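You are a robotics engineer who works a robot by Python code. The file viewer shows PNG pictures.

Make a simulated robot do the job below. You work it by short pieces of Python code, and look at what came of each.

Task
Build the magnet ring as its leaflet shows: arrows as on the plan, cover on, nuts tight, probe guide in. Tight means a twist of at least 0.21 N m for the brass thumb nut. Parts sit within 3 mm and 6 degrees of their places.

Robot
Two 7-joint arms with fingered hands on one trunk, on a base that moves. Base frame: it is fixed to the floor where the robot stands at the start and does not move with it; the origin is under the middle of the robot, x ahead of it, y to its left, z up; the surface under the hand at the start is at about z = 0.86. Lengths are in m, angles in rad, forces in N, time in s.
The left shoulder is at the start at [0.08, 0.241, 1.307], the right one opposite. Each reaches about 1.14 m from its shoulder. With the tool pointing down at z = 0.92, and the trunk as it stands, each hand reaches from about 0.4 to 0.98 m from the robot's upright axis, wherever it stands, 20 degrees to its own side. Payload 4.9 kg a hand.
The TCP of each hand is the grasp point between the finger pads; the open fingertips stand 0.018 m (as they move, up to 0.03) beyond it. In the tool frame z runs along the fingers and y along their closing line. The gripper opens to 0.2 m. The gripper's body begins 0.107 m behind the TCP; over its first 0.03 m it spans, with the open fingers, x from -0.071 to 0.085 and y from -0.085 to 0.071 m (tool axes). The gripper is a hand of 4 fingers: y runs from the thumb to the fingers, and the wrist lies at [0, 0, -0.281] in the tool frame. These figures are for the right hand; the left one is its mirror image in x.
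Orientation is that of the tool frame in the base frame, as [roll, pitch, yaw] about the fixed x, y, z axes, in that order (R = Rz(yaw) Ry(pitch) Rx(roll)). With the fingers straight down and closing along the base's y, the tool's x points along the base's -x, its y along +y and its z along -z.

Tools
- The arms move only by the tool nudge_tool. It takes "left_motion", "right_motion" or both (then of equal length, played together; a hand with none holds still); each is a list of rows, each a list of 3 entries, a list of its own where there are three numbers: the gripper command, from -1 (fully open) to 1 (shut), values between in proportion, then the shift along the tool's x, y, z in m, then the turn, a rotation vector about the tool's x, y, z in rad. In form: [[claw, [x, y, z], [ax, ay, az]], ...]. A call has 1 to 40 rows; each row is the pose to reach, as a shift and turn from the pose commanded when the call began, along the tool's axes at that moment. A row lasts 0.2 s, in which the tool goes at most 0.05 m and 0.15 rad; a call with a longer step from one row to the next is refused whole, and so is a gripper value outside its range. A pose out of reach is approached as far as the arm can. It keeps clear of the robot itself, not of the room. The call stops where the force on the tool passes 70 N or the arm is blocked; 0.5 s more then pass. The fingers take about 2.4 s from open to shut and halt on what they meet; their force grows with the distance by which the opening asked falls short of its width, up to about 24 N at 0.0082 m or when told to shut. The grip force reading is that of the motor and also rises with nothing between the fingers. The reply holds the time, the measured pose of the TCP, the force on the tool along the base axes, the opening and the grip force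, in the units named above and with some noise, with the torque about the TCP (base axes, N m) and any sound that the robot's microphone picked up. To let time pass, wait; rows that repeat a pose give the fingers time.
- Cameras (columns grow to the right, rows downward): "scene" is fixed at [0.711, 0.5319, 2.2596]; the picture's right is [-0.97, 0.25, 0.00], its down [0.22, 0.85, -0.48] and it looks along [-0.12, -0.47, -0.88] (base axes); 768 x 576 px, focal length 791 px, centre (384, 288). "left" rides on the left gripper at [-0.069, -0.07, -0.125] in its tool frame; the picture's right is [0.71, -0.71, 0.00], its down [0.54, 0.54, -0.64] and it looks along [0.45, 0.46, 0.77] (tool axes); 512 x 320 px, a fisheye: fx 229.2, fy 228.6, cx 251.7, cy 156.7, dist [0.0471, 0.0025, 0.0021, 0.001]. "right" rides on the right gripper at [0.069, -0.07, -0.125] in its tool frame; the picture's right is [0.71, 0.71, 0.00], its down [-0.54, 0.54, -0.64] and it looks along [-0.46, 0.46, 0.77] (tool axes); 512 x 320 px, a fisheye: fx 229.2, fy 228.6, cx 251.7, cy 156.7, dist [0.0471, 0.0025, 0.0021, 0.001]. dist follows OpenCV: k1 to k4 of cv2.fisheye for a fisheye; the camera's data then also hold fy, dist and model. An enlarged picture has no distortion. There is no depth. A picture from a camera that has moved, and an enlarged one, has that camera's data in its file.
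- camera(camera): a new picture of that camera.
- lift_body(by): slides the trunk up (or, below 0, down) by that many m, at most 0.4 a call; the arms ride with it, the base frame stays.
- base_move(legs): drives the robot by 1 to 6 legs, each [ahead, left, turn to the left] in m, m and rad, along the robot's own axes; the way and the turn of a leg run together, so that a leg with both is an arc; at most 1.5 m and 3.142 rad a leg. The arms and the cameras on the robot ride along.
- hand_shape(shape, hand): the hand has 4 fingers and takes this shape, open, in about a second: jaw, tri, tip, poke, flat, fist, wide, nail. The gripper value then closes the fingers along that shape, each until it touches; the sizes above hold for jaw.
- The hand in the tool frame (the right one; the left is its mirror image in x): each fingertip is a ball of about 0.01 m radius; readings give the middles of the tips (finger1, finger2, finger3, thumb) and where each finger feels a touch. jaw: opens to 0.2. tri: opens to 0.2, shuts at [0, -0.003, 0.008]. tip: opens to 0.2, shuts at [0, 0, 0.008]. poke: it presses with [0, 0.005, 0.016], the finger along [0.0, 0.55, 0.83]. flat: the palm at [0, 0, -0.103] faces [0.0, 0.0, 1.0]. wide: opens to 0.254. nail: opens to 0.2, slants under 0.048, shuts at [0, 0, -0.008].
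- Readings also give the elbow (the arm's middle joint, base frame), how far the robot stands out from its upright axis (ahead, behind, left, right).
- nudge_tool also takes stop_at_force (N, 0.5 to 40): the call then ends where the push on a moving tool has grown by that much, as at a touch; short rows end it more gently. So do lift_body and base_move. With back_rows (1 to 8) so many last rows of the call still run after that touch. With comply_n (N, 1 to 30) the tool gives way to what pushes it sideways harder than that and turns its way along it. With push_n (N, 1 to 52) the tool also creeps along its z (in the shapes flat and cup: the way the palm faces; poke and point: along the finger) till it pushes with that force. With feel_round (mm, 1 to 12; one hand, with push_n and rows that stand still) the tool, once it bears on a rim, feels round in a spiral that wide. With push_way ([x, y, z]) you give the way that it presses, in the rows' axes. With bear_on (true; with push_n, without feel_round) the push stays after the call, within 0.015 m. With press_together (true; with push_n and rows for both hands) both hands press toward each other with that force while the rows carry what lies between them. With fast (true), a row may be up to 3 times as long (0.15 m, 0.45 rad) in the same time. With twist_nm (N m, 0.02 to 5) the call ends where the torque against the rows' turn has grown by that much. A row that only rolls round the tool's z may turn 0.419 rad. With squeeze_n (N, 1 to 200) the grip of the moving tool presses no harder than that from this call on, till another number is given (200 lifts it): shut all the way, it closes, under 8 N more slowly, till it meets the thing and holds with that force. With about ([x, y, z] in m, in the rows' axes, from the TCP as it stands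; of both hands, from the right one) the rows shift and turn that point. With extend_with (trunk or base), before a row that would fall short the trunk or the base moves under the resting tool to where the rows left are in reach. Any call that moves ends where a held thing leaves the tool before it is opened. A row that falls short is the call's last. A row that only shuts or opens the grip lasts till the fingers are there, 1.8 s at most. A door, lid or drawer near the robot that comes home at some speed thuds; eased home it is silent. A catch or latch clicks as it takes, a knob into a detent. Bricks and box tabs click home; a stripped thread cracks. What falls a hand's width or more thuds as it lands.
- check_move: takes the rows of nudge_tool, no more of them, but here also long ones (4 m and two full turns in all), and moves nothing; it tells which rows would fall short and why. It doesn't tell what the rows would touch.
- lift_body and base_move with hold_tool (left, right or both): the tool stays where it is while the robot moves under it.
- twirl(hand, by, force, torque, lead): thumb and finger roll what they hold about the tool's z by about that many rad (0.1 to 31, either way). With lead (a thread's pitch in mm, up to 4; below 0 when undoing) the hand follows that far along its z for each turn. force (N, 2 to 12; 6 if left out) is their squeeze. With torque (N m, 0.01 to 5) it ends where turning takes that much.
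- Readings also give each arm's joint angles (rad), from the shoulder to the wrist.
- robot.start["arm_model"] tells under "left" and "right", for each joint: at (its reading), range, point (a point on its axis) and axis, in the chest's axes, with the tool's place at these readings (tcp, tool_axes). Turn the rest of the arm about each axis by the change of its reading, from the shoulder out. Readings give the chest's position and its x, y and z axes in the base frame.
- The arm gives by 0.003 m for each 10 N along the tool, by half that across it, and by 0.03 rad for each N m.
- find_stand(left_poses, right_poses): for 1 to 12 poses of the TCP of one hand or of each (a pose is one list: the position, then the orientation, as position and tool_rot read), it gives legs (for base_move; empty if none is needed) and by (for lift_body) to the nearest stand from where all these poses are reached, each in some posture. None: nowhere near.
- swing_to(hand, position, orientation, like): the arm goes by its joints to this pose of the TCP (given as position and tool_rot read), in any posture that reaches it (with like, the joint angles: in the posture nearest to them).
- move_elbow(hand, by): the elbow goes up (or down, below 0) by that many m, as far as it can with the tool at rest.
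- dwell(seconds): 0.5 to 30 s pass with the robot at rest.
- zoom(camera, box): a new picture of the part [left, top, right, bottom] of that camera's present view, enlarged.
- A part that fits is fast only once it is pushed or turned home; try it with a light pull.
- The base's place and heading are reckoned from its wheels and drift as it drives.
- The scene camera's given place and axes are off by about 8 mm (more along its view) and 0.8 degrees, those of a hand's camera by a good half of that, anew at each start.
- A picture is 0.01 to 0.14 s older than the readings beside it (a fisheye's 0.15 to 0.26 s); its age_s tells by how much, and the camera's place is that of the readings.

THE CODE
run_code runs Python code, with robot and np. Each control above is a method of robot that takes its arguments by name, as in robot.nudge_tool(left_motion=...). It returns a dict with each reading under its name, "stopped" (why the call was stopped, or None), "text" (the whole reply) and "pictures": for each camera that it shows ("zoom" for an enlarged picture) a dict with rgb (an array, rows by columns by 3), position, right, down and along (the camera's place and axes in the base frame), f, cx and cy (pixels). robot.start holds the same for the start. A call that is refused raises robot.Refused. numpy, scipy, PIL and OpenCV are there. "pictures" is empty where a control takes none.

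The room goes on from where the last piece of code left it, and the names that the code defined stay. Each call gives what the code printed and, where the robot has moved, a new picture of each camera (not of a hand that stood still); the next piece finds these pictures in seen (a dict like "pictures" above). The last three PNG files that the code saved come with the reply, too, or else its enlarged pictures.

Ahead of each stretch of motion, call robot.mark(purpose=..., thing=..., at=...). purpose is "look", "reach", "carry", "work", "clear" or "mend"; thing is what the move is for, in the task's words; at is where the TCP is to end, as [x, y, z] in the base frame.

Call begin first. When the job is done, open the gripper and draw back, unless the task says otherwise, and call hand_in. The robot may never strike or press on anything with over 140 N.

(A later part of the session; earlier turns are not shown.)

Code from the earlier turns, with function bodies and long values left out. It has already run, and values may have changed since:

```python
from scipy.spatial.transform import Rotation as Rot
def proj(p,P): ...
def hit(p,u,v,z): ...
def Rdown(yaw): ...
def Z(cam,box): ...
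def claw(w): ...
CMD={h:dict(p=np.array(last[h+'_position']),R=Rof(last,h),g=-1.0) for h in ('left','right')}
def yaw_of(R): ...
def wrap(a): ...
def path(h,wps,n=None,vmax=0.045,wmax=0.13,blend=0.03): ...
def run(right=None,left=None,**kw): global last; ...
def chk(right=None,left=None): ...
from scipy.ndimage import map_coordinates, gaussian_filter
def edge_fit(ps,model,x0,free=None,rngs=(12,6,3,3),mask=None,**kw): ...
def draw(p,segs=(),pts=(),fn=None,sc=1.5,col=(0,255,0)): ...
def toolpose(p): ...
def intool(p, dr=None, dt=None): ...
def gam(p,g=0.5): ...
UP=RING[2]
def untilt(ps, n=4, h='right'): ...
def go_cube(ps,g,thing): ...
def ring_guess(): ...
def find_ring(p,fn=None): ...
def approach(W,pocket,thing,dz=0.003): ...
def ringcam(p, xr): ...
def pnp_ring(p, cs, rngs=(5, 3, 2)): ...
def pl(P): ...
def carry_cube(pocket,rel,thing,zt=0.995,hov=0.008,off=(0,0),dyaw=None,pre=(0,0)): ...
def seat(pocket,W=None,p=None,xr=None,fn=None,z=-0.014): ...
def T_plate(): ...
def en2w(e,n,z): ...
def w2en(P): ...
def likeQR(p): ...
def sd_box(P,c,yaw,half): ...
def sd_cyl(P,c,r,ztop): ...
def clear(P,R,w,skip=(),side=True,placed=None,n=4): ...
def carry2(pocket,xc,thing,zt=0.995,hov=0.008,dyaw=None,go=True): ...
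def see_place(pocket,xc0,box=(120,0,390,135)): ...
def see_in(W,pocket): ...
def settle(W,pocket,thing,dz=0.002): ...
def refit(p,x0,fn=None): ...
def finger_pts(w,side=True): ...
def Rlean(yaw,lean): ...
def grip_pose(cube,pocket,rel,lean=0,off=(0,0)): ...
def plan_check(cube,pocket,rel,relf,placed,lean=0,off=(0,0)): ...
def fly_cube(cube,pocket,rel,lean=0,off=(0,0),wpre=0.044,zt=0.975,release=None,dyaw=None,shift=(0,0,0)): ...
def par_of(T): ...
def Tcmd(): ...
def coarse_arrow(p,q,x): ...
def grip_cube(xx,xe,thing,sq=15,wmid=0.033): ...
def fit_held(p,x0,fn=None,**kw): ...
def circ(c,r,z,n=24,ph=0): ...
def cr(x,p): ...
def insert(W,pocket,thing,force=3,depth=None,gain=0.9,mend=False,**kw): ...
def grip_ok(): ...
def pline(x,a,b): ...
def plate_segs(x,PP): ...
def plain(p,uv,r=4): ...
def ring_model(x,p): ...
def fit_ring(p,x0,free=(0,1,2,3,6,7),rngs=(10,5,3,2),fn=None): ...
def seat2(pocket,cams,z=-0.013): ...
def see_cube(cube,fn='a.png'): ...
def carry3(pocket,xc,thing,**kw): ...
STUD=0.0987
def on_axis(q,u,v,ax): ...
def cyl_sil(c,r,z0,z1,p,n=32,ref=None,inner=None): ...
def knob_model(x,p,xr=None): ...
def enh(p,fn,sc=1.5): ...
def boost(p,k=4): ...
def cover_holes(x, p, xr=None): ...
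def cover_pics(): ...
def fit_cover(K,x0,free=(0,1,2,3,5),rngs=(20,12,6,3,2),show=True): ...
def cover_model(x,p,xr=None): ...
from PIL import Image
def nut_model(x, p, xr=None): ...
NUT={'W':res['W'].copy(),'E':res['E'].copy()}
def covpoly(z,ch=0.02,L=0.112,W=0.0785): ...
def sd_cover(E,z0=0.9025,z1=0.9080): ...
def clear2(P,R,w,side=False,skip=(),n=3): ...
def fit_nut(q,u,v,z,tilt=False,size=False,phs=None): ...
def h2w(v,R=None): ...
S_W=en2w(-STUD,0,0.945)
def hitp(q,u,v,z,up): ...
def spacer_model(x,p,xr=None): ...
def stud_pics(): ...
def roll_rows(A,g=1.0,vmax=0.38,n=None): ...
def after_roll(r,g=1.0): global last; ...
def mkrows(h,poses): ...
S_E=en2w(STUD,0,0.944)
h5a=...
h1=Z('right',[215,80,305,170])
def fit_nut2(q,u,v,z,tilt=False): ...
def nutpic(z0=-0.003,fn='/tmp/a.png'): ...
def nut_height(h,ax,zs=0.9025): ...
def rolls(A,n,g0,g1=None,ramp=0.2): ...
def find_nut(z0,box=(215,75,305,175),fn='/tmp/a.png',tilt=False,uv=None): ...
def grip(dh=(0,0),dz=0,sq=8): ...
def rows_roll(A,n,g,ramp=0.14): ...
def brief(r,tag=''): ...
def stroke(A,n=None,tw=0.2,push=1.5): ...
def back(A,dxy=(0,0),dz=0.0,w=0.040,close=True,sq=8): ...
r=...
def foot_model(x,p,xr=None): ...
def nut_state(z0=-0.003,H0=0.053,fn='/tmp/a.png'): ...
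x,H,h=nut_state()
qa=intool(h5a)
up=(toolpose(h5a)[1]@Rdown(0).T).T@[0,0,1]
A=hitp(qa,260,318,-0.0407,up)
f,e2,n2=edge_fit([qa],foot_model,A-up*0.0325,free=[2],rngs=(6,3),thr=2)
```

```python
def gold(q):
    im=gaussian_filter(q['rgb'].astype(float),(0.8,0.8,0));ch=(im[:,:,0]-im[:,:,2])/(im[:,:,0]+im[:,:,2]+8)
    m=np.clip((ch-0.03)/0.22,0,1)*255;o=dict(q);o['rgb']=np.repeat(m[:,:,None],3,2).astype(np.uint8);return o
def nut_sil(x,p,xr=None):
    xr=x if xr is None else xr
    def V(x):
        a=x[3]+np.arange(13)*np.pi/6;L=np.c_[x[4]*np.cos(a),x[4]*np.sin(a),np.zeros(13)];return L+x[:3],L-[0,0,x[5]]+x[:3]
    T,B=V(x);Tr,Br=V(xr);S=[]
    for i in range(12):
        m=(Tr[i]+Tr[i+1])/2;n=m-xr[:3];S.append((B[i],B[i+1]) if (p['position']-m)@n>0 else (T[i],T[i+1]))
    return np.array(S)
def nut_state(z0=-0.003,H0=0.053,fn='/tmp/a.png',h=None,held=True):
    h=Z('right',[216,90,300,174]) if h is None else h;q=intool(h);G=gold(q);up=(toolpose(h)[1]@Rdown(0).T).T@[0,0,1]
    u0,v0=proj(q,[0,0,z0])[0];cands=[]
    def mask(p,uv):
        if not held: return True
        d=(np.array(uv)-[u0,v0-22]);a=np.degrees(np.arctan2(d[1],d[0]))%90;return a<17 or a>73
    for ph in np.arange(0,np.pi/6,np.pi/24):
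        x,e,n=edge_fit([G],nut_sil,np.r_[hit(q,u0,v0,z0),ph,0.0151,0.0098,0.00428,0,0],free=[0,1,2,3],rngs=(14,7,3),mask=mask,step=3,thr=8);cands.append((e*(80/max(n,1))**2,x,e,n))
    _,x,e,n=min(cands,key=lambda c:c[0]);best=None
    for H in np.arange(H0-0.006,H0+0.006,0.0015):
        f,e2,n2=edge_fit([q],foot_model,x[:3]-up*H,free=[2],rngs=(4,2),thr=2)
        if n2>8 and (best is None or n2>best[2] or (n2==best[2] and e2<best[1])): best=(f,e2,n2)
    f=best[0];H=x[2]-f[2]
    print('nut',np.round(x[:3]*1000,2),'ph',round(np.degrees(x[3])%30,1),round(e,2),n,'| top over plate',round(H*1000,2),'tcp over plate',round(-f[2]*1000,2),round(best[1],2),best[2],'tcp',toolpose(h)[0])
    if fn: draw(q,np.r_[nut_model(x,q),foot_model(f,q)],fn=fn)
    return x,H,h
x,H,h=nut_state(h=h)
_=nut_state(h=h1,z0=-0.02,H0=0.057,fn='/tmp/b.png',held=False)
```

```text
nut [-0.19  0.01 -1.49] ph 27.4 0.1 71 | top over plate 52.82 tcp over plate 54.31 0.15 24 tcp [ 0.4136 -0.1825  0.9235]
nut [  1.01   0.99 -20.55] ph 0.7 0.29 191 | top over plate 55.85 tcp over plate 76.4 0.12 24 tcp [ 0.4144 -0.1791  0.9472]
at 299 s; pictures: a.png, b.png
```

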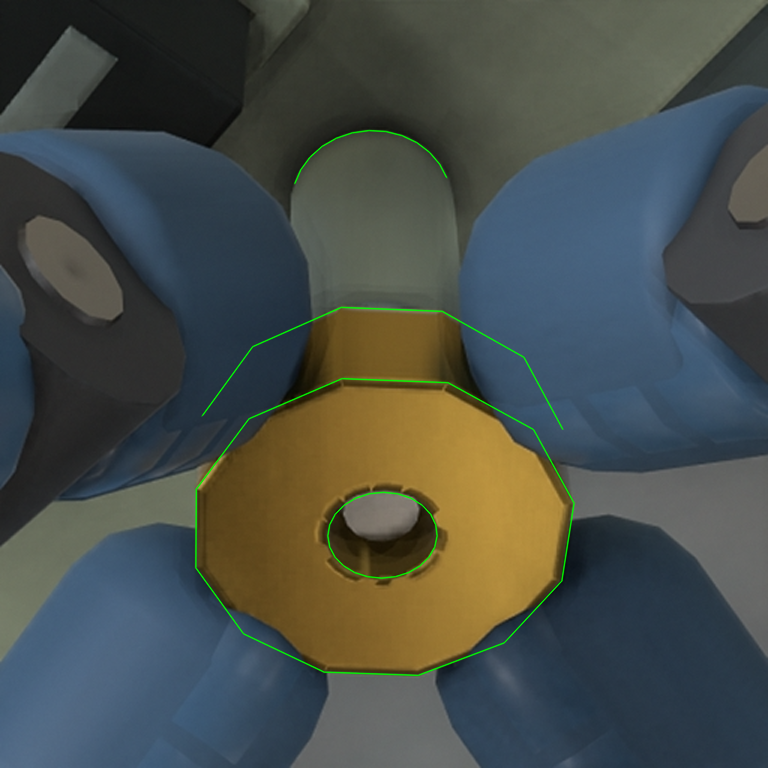

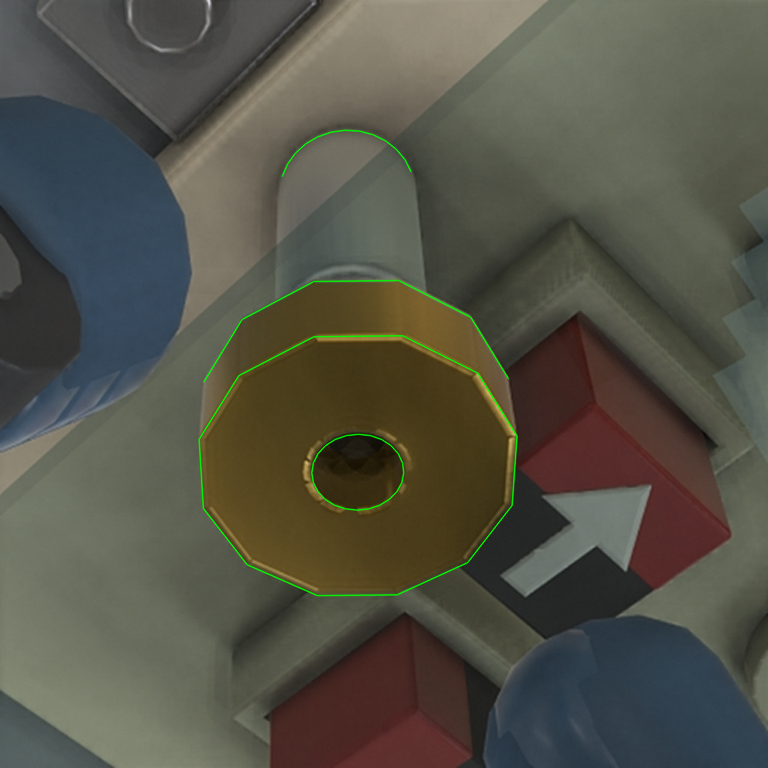

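```python
def stroke(A,n=None,tw=None,push=None,comply=3):
    n=n or int(np.ceil(A/0.41/0.86));c=dict(CMD['right']);kw={}
    if tw: kw['twist_nm']=tw
    if push: kw['push_n']=push
    if comply: kw['comply_n']=comply
    r=robot.nudge_tool(right_motion=rows_roll(A,n,1.0),**kw);after_roll(r)
    if not r['stopped']: CMD['right']['R']=Rdown(yaw_of(c['R'])-A)
    return r
r=back(5.6,(0.0,0.0005),dz=0.0005);brief(r,'back')
x,H,h=nut_state(-0.002,0.053,fn=None)
if len(r.get('right_touch') or [])==4 and np.hypot(*x[:2])<0.002:
    r=stroke(5.6);brief(r,'stroke')
    x,H,h=nut_state(-0.003,0.052)
```

```text
back t 305.4 stop None pos [0.4157, -0.1813, 0.9252] rot [-3.141, -0.002, -1.987] F [-3.0, 1.5, 0.5] M [-0.01, 0.04, -0.05] w 0.0372 g 7.6 touch 4 elb 1.4034 []
nut [-0.34  0.81 -1.64] ph 9.0 0.06 72 | top over plate 53.07 tcp over plate 54.71 0.16 24 tcp [ 0.4148 -0.1801  0.9246]
stroke t 310.6 stop None pos [0.415, -0.1814, 0.9245] rot [-3.132, -0.002, -1.304] F [-2.1, -1.4, 0.2] M [-0.01, 0.02, 0.03] w 0.0355 g 7.9 touch 4 elb 1.0514 []
nut [ 0.36  0.26 -2.18] ph 17.0 0.06 51 | top over plate 51.73 tcp over plate 53.92 0.25 24 tcp [ 0.4132 -0.181   0.9242]
at 311 s; pictures: scene, a.png
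```

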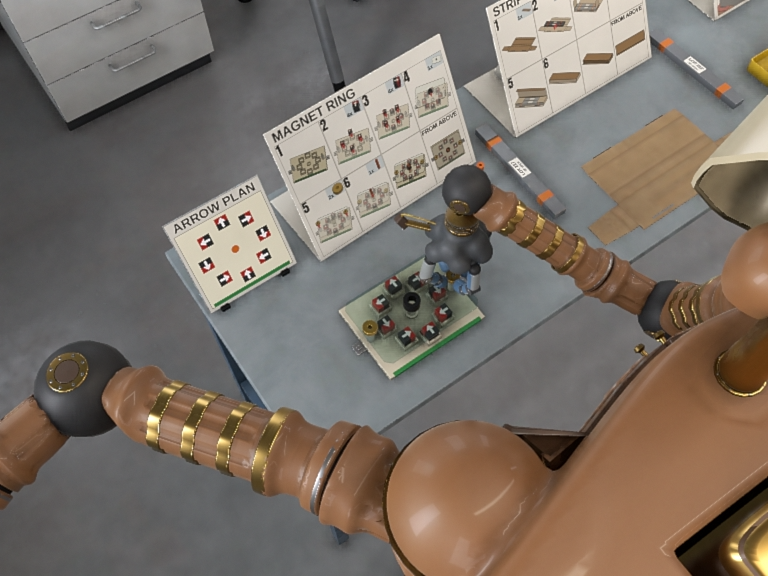

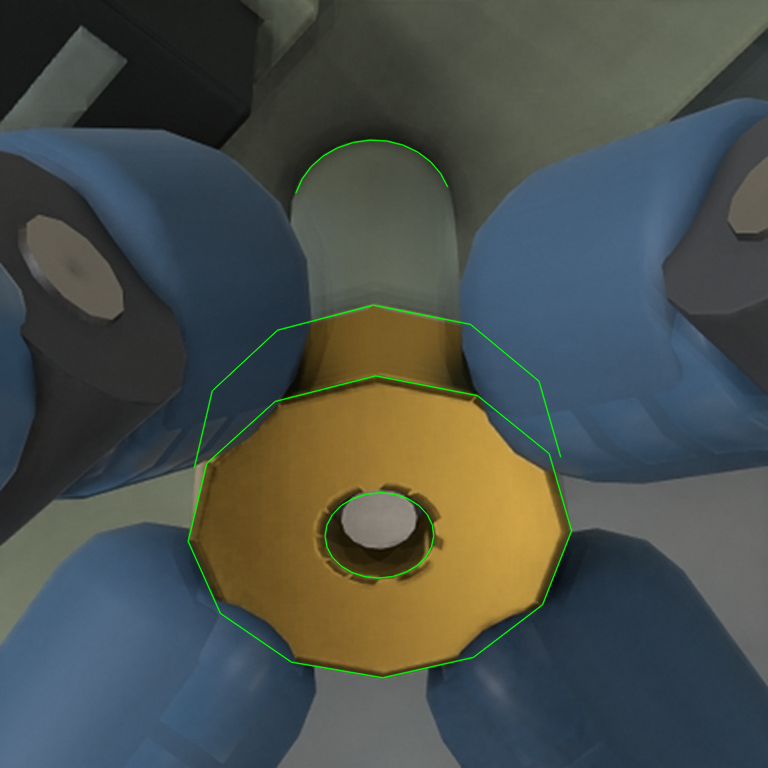

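```python
def cycle(A,dxy=(0,0),dz=0.0,B=None,w=0.040,sq=8,**kw):
    B=A if B is None else B
    c=CMD['right'];p=c['p'].copy();y0=yaw_of(c['R']);g=claw(w);n=int(np.ceil(A/0.41/0.86));m=int(np.ceil(B/0.41/0.86))
    p1=p+[dxy[0],dxy[1],dz]
    ps=[(p,c['R'],g)]+[(p,Rdown(y0-r_[2][2]),g) for r_ in rows_roll(-A,n,g)]
    R1=ps[-1][1];ps+=[(p1,R1,claw(0.034)),(p1,R1,1.0),(p1,R1,1.0)]
    ps+=[(p1,Rdown(y0+A-r_[2][2]),1.0) for r_ in rows_roll(B,m,1.0)]
    return run(right=ps,squeeze_n=sq,**kw)
t0=r['t'];r=cycle(5.6,(-0.0004,0.0));brief(r,'cycle');print(r['t']-t0)
x,H,h=nut_state(-0.003,0.0505);print(toolpose(h)[1][:,2])
```

```text
cycle t 319.5 stop None pos [0.4154, -0.1815, 0.9248] rot [-3.134, 0.0, -1.297] F [-0.7, -3.7, 0.6] M [-0.02, 0.0, 0.21] w 0.0356 g 8.1 touch 4 elb 1.0968 []
8.899999999999977
nut [ 0.63  0.49 -2.98] ph 21.8 0.08 59 | top over plate 51.29 tcp over plate 54.26 0.12 24 tcp [ 0.4142 -0.1819  0.9253]
[ 0.0078  0.0022 -1.    ]
at 320 s; pictures: scene, a.png
```

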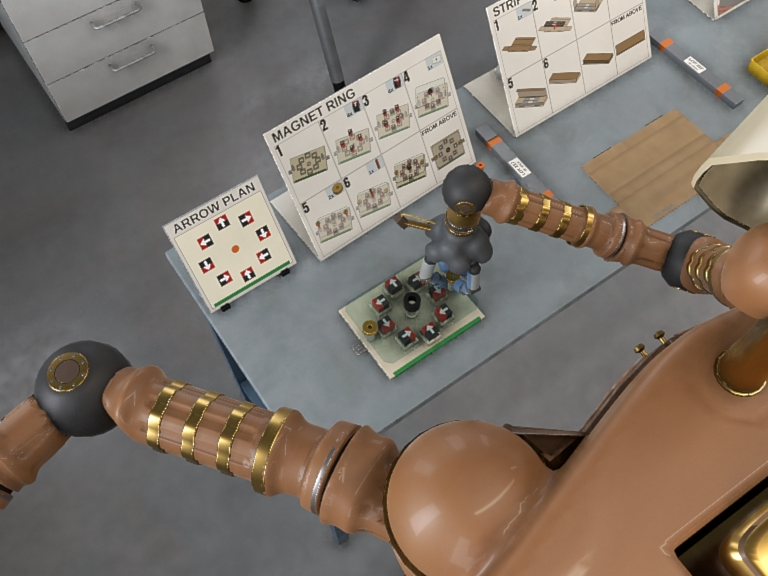

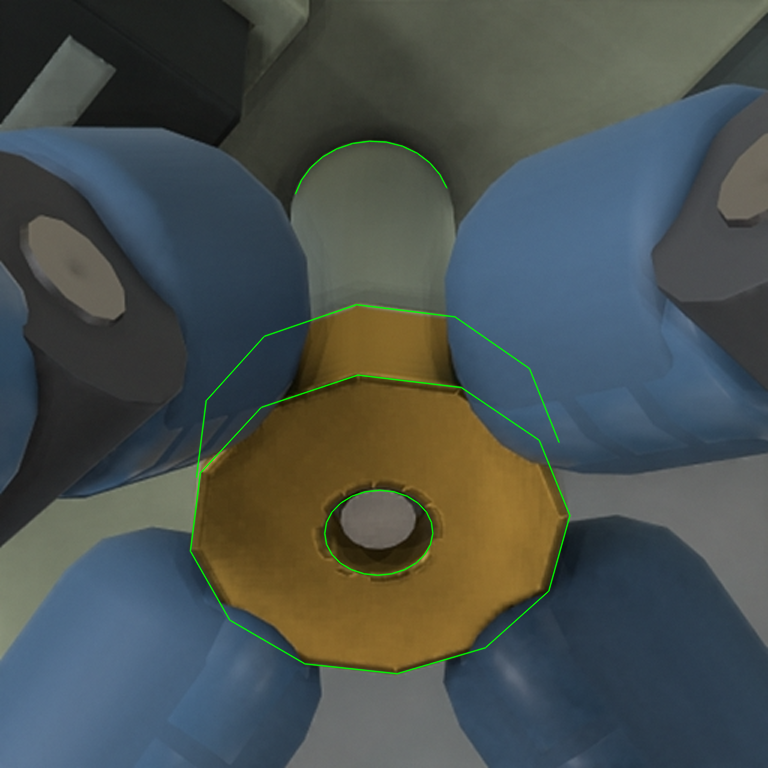

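```python
print(r['text'][r['text'].find('right_position'):])
r2=robot.dwell(seconds=0.5);print(r2['right_moment'],r2['right_mean force'],r2['right_fingertips'],r2['right_touch'])
a=Z('scene',[385,140,440,195]);b=Z('scene',[350,172,400,222])
Image.fromarray(np.hstack([a['rgb'],b['rgb']])).save('/tmp/a.png')
a=Z('right',[236,112,282,158]);Image.fromarray(np.hstack([a['rgb'],gam(a['rgb'],0.6) if False else a['rgb']])[:,:512]).resize((1024,1024),Image.BICUBIC).save('/tmp/b.png')
a=Z('scene',[432,262,472,302]);Image.fromarray(a['rgb']).save('/tmp/c.png')
```

```text
right_position: [0.4154, -0.1815, 0.9248]
right_tool_rot: [-3.134, 0.0, -1.297]
right_force: [-0.7, -3.7, 0.6]
right_moment: [-0.02, 0.0, 0.21]
right_width: 0.0356
right_grip_force: 8.1
right_shape: jaw
right_fingertips: [[0.0225, -0.0013, 0.0052], [0.0014, 0.0218, 0.0056], [-0.0226, 0.0007, 0.0058], [0.0001, -0.0231, 0.006]]
right_touch: [[0.0137, 0.0015, 0.0049], [-0.0011, 0.0141, 0.0053], [-0.015, -0.0016, 0.0054], [0.0024, -0.015, 0.0052]]
right_joint angles: [0.925, 0.613, -1.532, 1.977, 0.663, -1.911, 2.515]
right_elbow: [0.0453, -0.0171, 1.0968]
right joints allow a turn about the tool's z of: [0.524, -6.109]
trunk travel left (down, up): [-0.478, 0.362]
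robot x, y, heading: [0.3445, 0.3836, -1.211]
stands out: [0.652, 0.3, 1.008, 0.509]
chest position: [0.3489, 0.3783, 1.4598]
chest axes: [[0.3509, -0.9364, -0.0038], [0.9364, 0.3509, -0.0014], [0.0026, -0.003, 1.0]]
[-0.02, 0.0, 0.21] [-1.22, -2.47, 0.26] [[0.0212, -0.0005, 0.0056], [0.0003, 0.0222, 0.005], [-0.0226, 0.0007, 0.0058], [0.0001, -0.0231, 0.006]] [[0.0137, 0.0005, 0.0059], [-0.0015, 0.0141, 0.0065], [-0.0147, -0.0008, 0.0055], [0.0022, -0.0149, 0.0064]]
at 320 s; pictures: scene, a.png, b.png, c.png
```

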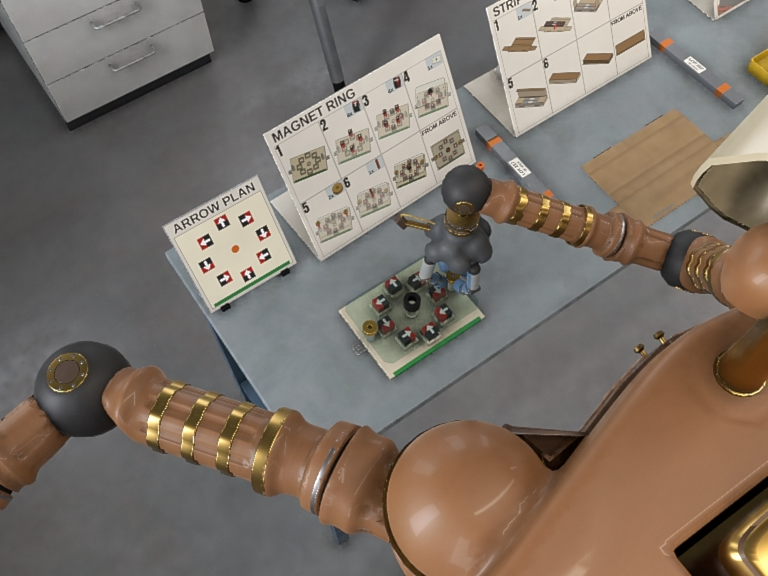

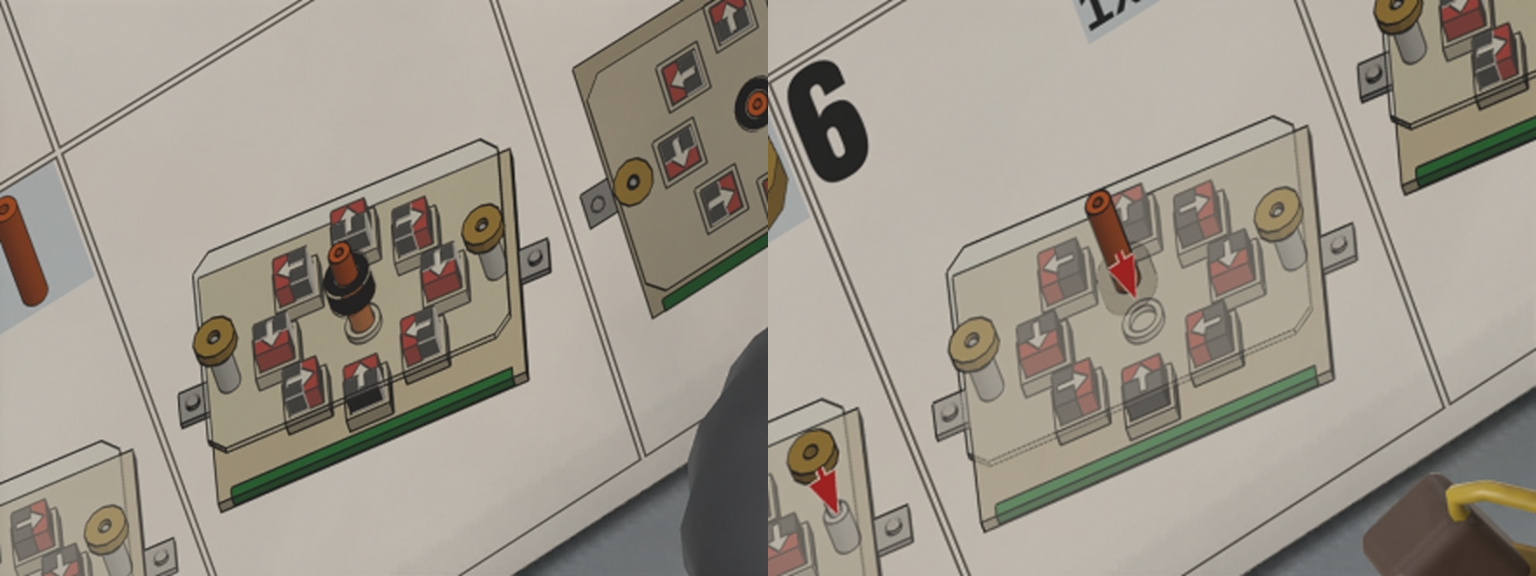

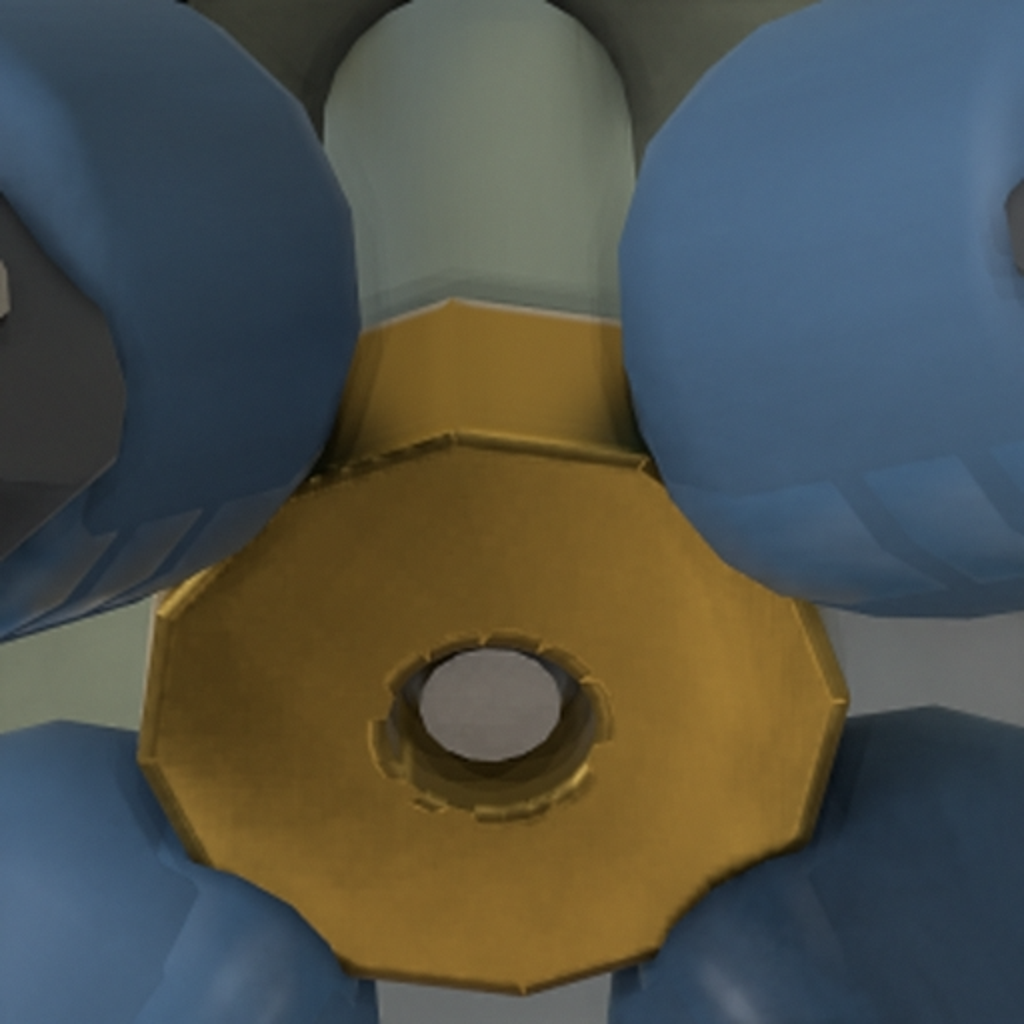

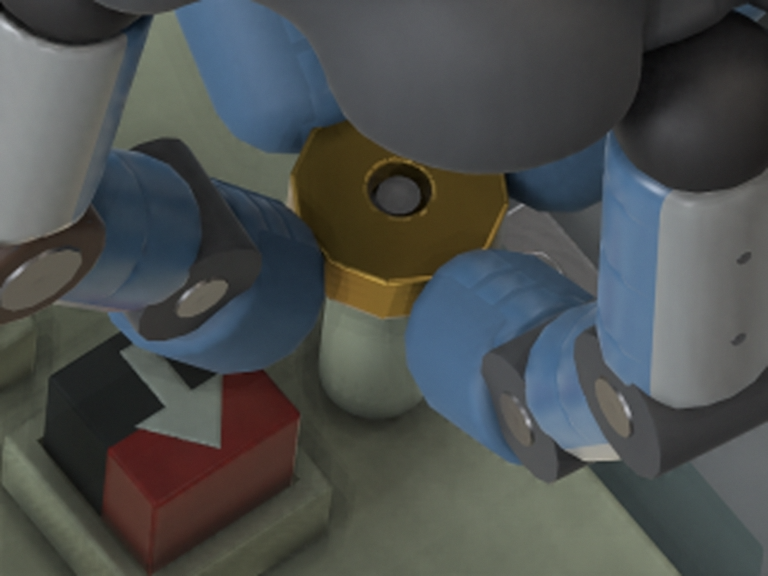

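```python
pl=robot.camera(camera='left')['pictures']['left'];uv=proj(pl,[en2w(STUD,0,0.915),en2w(-STUD,0,0.915)]);print(uv,pl['position'],pl['along'])
Image.fromarray(pl['rgb']).resize((1024,640)).save('/tmp/a.png')
a=Z('scene',[412,158,430,176]);b=Z('scene',[391,168,409,186]);Image.fromarray(np.hstack([a['rgb'],b['rgb']])).save('/tmp/b.png')
```

```text
[[274.2612 290.8751]
 [283.849  277.1714]] [1.3617 0.4633 1.2558] [-0.5638 -0.3128 -0.7644]
at 320 s; pictures: a.png, b.png
```

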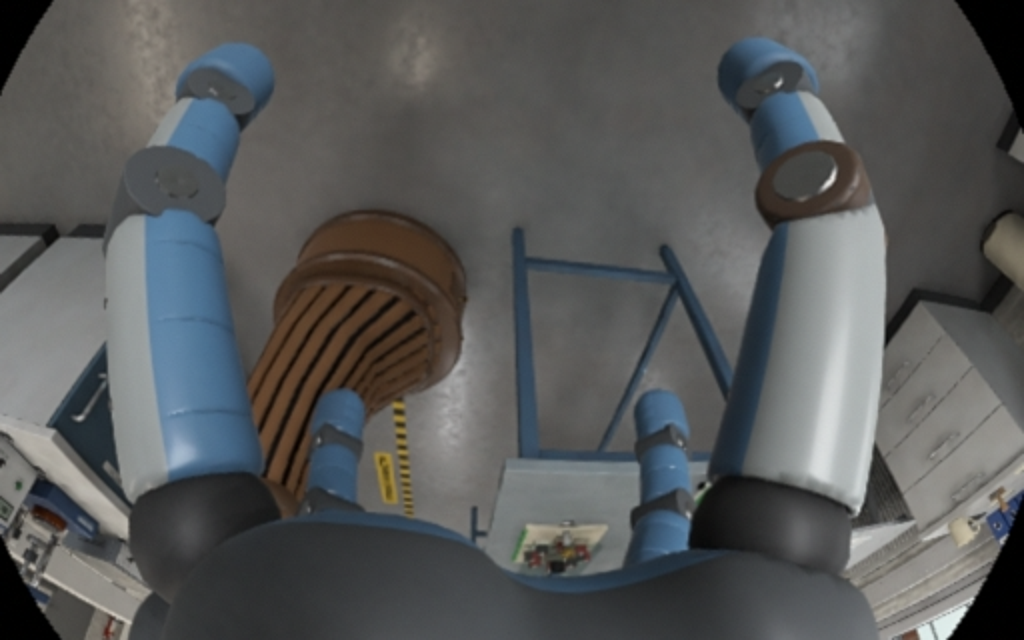

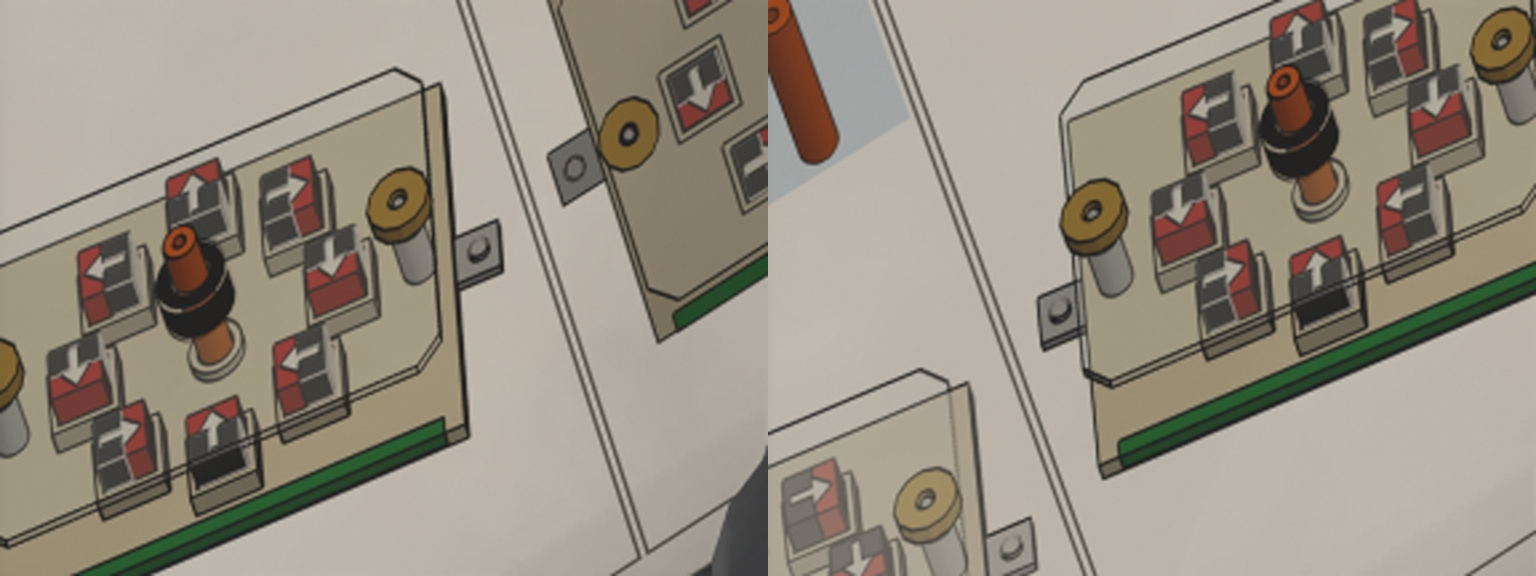

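```python
a=Z('left',[266,260,300,294]);print(a['f'],a['rgb'].shape)
Image.fromarray(a['rgb'][::-1,::-1]).resize((1024,1024),Image.BICUBIC).save('/tmp/a.png')
b=Z('scene',[417,162,425,170]);c_=Z('scene',[392,172,400,180]);Image.fromarray(np.hstack([b['rgb'],c_['rgb']])).save('/tmp/b.png')
```

```text
1910.0 (512, 512, 3)
at 320 s; pictures: a.png, b.png
```

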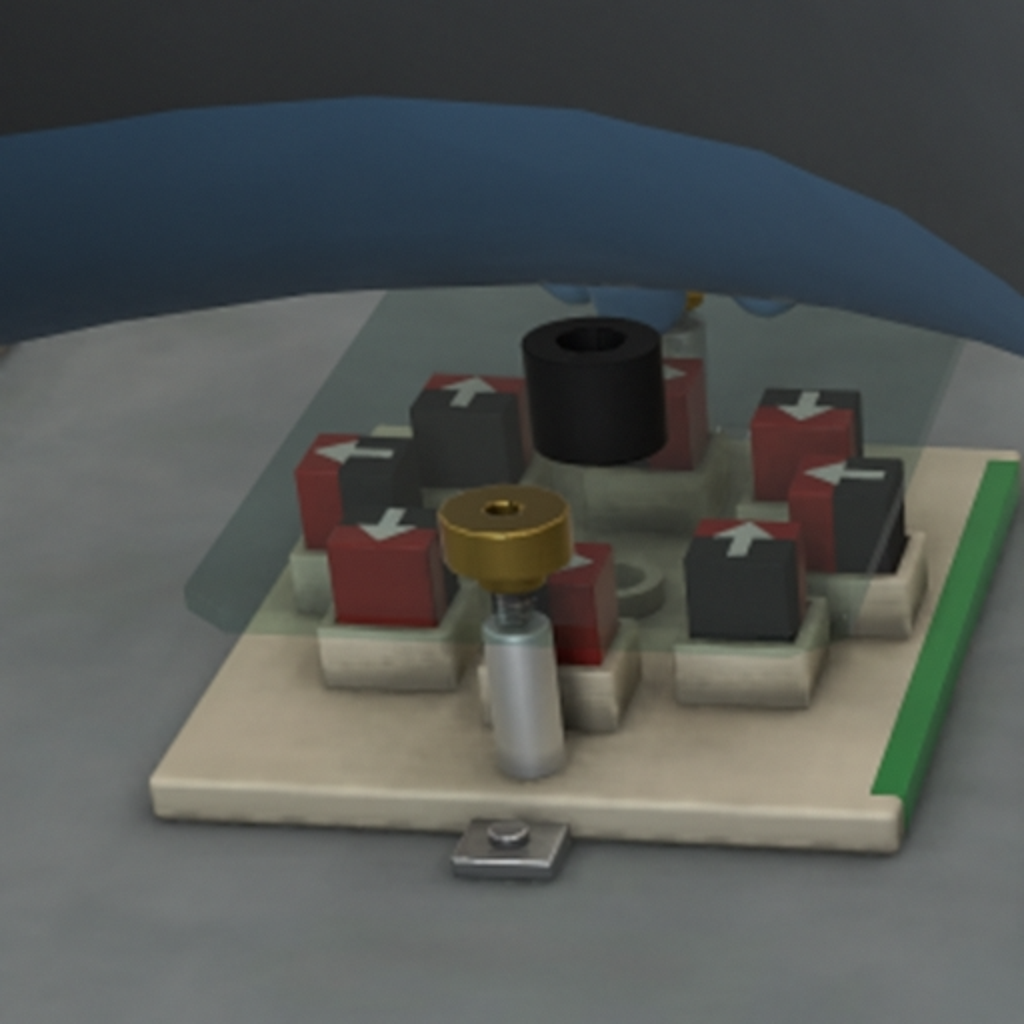

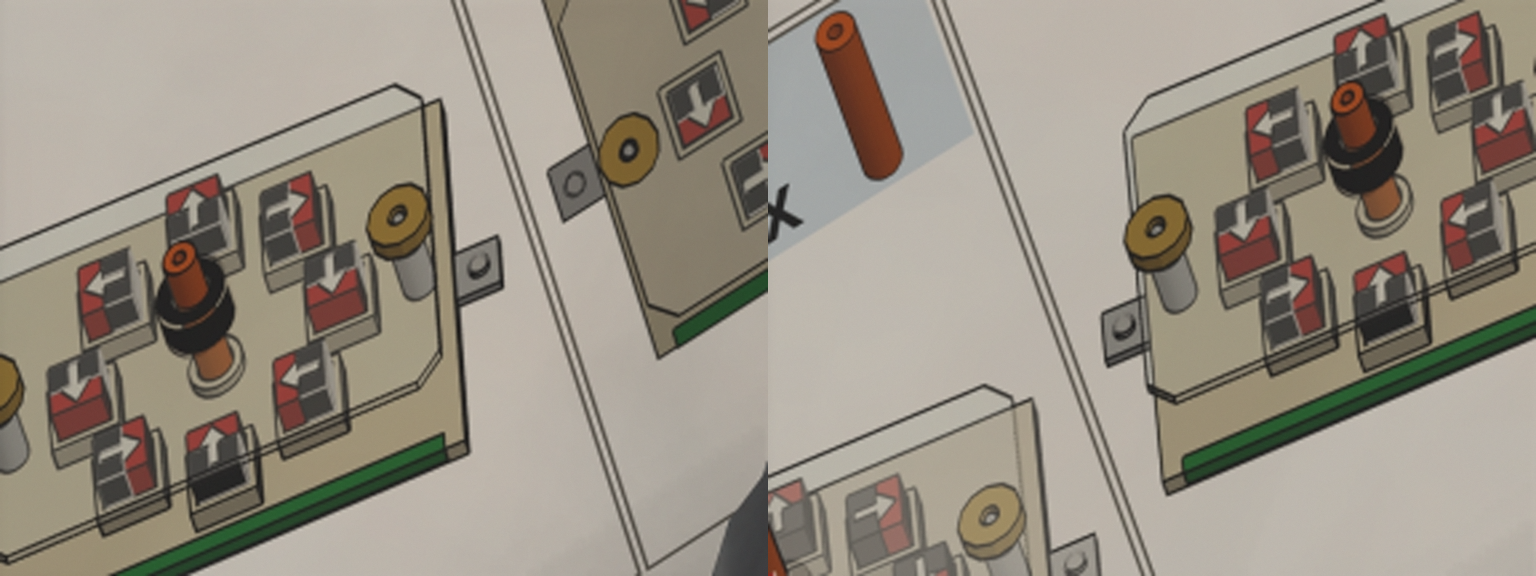

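```python
c=dict(CMD['right'])
rows=[[1.0,[0,0,0],[0,0,0.0]]]+[[1.0,[0,0,0],[0,0,0.035*(i+1)]] for i in range(13)]
ph0=np.degrees(x[3])%30;yaw0=r['right_tool_rot'][2]
r=robot.nudge_tool(right_motion=rows,squeeze_n=16,twist_nm=0.11);brief(r,'tighten');print(yaw0-r['right_tool_rot'][2]);print(r['text'][-200:])
after_roll(r);CMD['right']['p']=c['p']
x,H,h=nut_state(-0.003,0.051)
```

```text
tighten t 321.5 stop stopped in row 4 (right hand): the torque grew by the amount asked; the commanded pose is now the measured one pos [0.4149, -0.1821, 0.9248] rot [-3.132, 0.001, -1.358] F [-1.4, 0.2, -0.1] M [0.01, 0.0, 0.28] w 0.0348 g 15.7 touch 4 elb 1.0903 []
0.061000000000000165
chest axes: [[0.351, -0.9364, -0.0037], [0.9364, 0.351, -0.0016], [0.0028, -0.0029, 1.0]]
stopped in row 4 (right hand): the torque grew by the amount asked; the commanded pose is now the measured one
nut [ 1.11  0.45 -2.68] ph 20.6 0.06 54 | top over plate 51.4 tcp over plate 54.08 0.11 24 tcp [ 0.413  -0.1832  0.925 ]
at 321 s; pictures: scene, right, a.png
```

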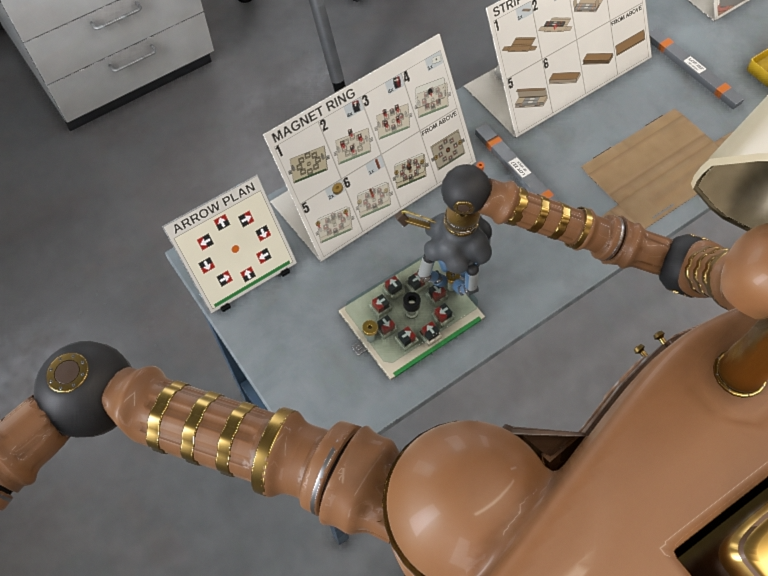

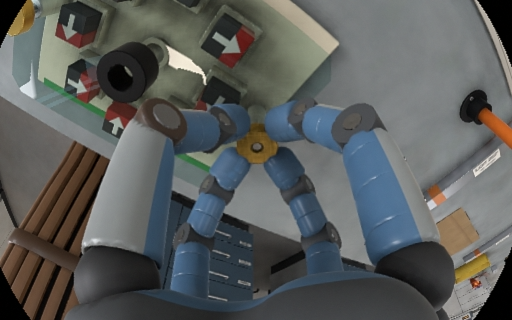

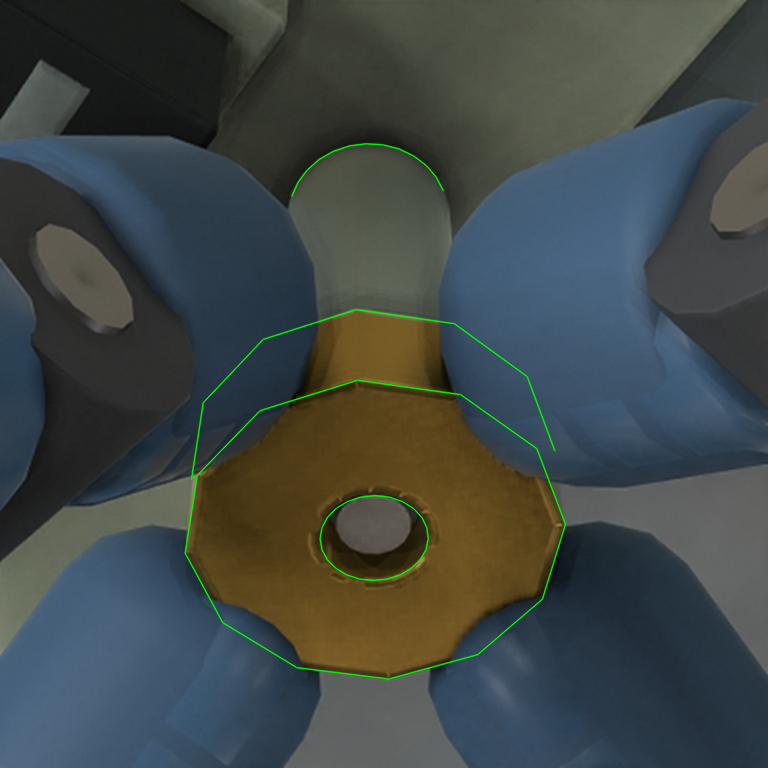

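```python
t_,Rm=toolpose(h);Rr=Rot.from_euler('xyz',r['right_tool_rot']).as_matrix();Rm=Rot.from_matrix([Rm,Rr]).mean().as_matrix()
CMD['right']=dict(p=np.array([0.4140,-0.1824,0.9249]),R=Rm,g=1.0);c=CMD['right'];p0=c['p'].copy();y0=yaw_of(Rm);g=claw(0.042)
NUT['E'][2]=0.9225;NUT['W'][2]=0.9265
A=(UP+np.radians(135)-y0)%(2*np.pi);print(np.degrees(wrap(y0-UP)),A,Rm[:,2])
robot.mark(purpose='clear',thing='brass thumb nut',at=[float(p0[0]),float(p0[1]),0.962])
r=run(right=[(p0,Rm,g)]*2);brief(r,'open')
W2=S_W[:2];mid=(p0[:2]+W2)/2
ps=path('right',[(np.r_[p0[:2],0.962],y0+0.35,None),(np.r_[mid,0.968],y0+A/2,None),(np.r_[W2,0.962],y0+A-0.25,None),(np.r_[W2,0.947],y0+A,None)],vmax=0.026,wmax=0.39,blend=0.014)
ps=untilt(ps,5);print(len(ps))
for p,R,g_ in ps[::2]: print(w2en(p),round(np.degrees(wrap(yaw_of(R)-UP))),clear2(p,R,0.042,n=1))
t=chk(right=ps);print(t)
```

```text
170.66949392316502 5.660635195700248 [ 0.0078  0.0032 -1.    ]
open t 322.6 stop None pos [0.4151, -0.1811, 0.9256] rot [-3.132, 0.001, -1.365] F [-0.1, -0.3, 1.2] M [-0.03, 0.0, 0.0] w 0.0408 g 0.0 touch 4 elb 1.0897 []
21
[0.0999 0.0013 0.9273] 172 [(-1.2, 'f1', 'cover')]
[0.0999 0.0013 0.9463] -178 [(8.5, 'f3', 'nutE')]
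[0.0865 0.0012 0.9628] -150 [(21.3, 'f3', 'nutE')]
[0.0568 0.001  0.9646] -108 [(17.5, 'f1', 'knob')]
[0.0269 0.0008 0.9664] -65 [(16.4, 'f1', 'knob')]
[-0.0027  0.0006  0.9677] -22 [(20.3, 'f3', 'knob')]
[-0.0314  0.0004  0.9661] 21 [(17.1, 'thumb', 'knob')]
[-0.0601  0.0003  0.9643] 63 [(17.5, 'f3', 'nutW')]
[-0.0866  0.0001  0.9627] 103 [(15.9, 'f3', 'nutW')]
[-0.0982  0.      0.9547] 127 [(12.5, 'f3', 'nutW')]
[-0.0987  0.      0.947 ] 135 [(7.0, 'f1', 'nutW')]
every row is in reach
right fingertips at the last pose, as now bent (base frame): [[0.591, -0.132, 0.941], [0.578, -0.099, 0.941], [0.61, -0.087, 0.941], [0.623, -0.12, 0.941]]
at 323 s; pictures: scene, right
```

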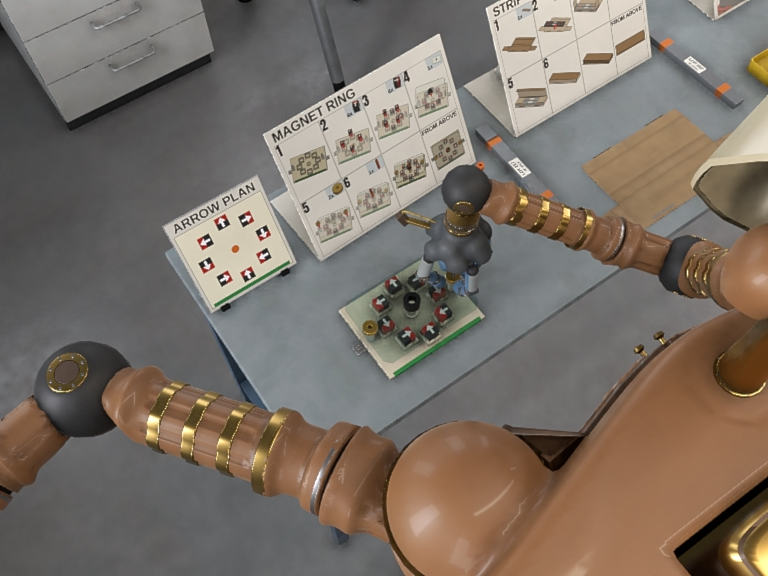

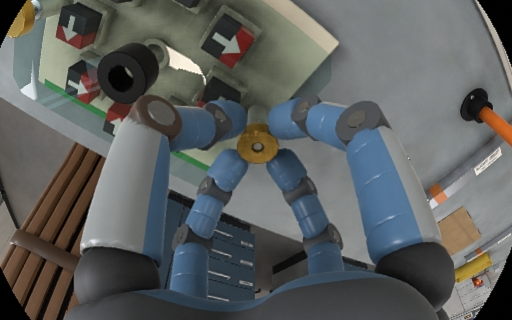

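```python
c=CMD['right'];g=claw(0.052)
r=run(right=[(c['p'],c['R'],g)]*2);brief(r,'open');print(r['right_fingertips'])
if not r.get('right_touch'):
    ps=path('right',[(np.r_[p0[:2],0.962],y0+0.25,g),(np.r_[mid,0.968],y0+A/2,claw(0.044)),(np.r_[W2,0.962],y0+A-0.25,None),(np.r_[W2,0.947],y0+A,None)],vmax=0.026,wmax=0.39,blend=0.014)
    ps=untilt(ps,5)
    robot.mark(purpose='reach',thing='brass thumb nut',at=[float(W2[0]),float(W2[1]),0.929])
    r=run(right=ps+[ps[-1]]*2,fast=True);brief(r,'over W');print(r['right_fingertips'],r['right_joint angles'],[l for l in r['text'].split('\n') if 'allow' in l])
    x,H,h=nut_state(-0.0205,0.055,h=Z('right',[216,80,300,164]),held=False);print(toolpose(h)[1][:,2])
    e_=Z('right',[425,105,485,165]);Image.fromarray(e_['rgb']).save('/tmp/b.png')
```

```text
open t 323.9 stop None pos [0.4143, -0.1827, 0.9268] rot [-3.131, 0.0, -1.366] F [-0.7, 0.7, 5.9] M [0.05, -0.06, 0.0] w 0.0529 g 0.1 touch 4 elb 1.0897 []
[[0.0358, -0.0001, 0.0078], [-0.0004, 0.0348, 0.0083], [-0.0365, 0.0001, 0.0079], [0.0, -0.0369, 0.0081]]
at 324 s; pictures: scene, right
```

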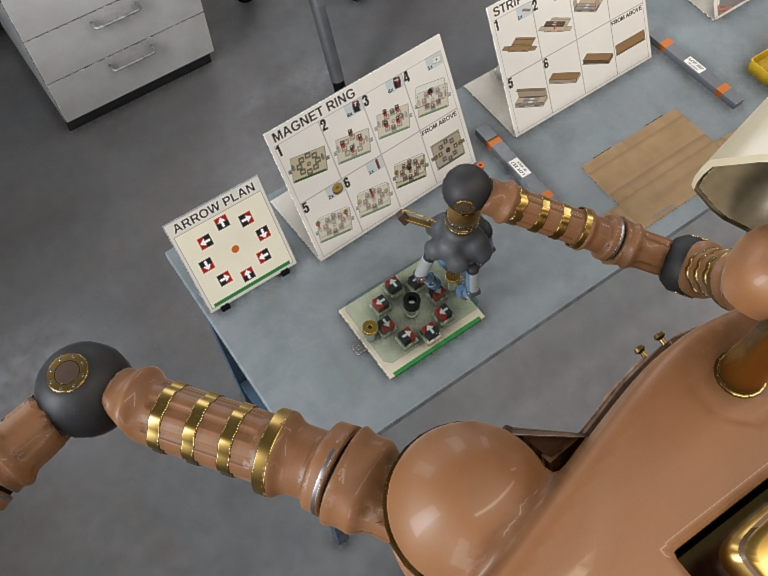

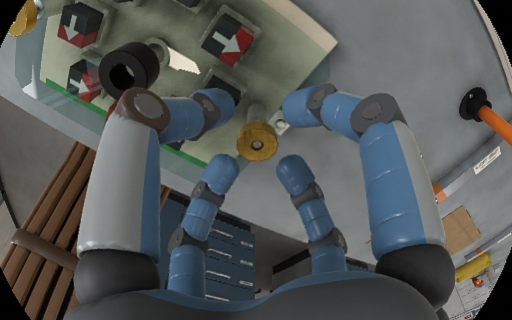

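```python
print(r.get('right_touch'))
c=CMD['right'];sv=dict(c);up1=[(p0+[0,0,0.005],Rm,g)]
CMD['right']=dict(p=up1[0][0],R=Rm,g=g)
ps=path('right',[(np.r_[p0[:2],0.964],y0+0.2,g),(np.r_[mid,0.970],y0+A/2,claw(0.046)),(np.r_[W2,0.964],y0+A-0.25,None),(np.r_[W2,0.950],y0+A,None)],vmax=0.026,wmax=0.39,blend=0.014)
ps=up1+untilt(ps,5);CMD['right']=sv
robot.mark(purpose='reach',thing='brass thumb nut',at=[float(W2[0]),float(W2[1]),0.931])
r=run(right=ps+[ps[-1]]*2,fast=True);brief(r,'over W');print(r['right_fingertips'],r['right_joint angles'],[l for l in r['text'].split('\n') if 'allow' in l])
x,H,h=nut_state(-0.0235,0.055,h=Z('right',[216,78,300,162]),held=False);print(toolpose(h)[1][:,2])
e_=Z('right',[425,100,485,160]);Image.fromarray(e_['rgb']).save('/tmp/b.png')
```

```text
[[0.0336, 0.0054, 0.0193], None, [-0.0344, 0.0061, 0.019], [-0.0004, -0.0388, 0.0203]]
over W t 328.9 stop None pos [0.5997, -0.1103, 0.95] rot [-3.139, 0.0, -1.986] F [-0.1, 0.3, -0.2] M [0.0, 0.0, 0.0] w 0.0458 g 0.1 touch 0 elb 1.3967 []
[[0.0326, 0.0003, 0.0081], [0.0004, 0.0324, 0.0085], [-0.0328, 0.0, 0.0082], [-0.0001, -0.0321, 0.0079]] [0.264, 1.461, -1.993, 1.803, 1.347, -1.187, -2.332] ["right joints allow a turn about the tool's z of: [5.934, -0.698]"]
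nut [  1.88   2.56 -24.93] ph 0.3 0.28 205 | top over plate 55.73 tcp over plate 80.66 0.32 24 tcp [ 0.5977 -0.1094  0.9502]
[ 0.0017 -0.0009 -1.    ]
at 329 s; pictures: scene, right, a.png, b.png
```

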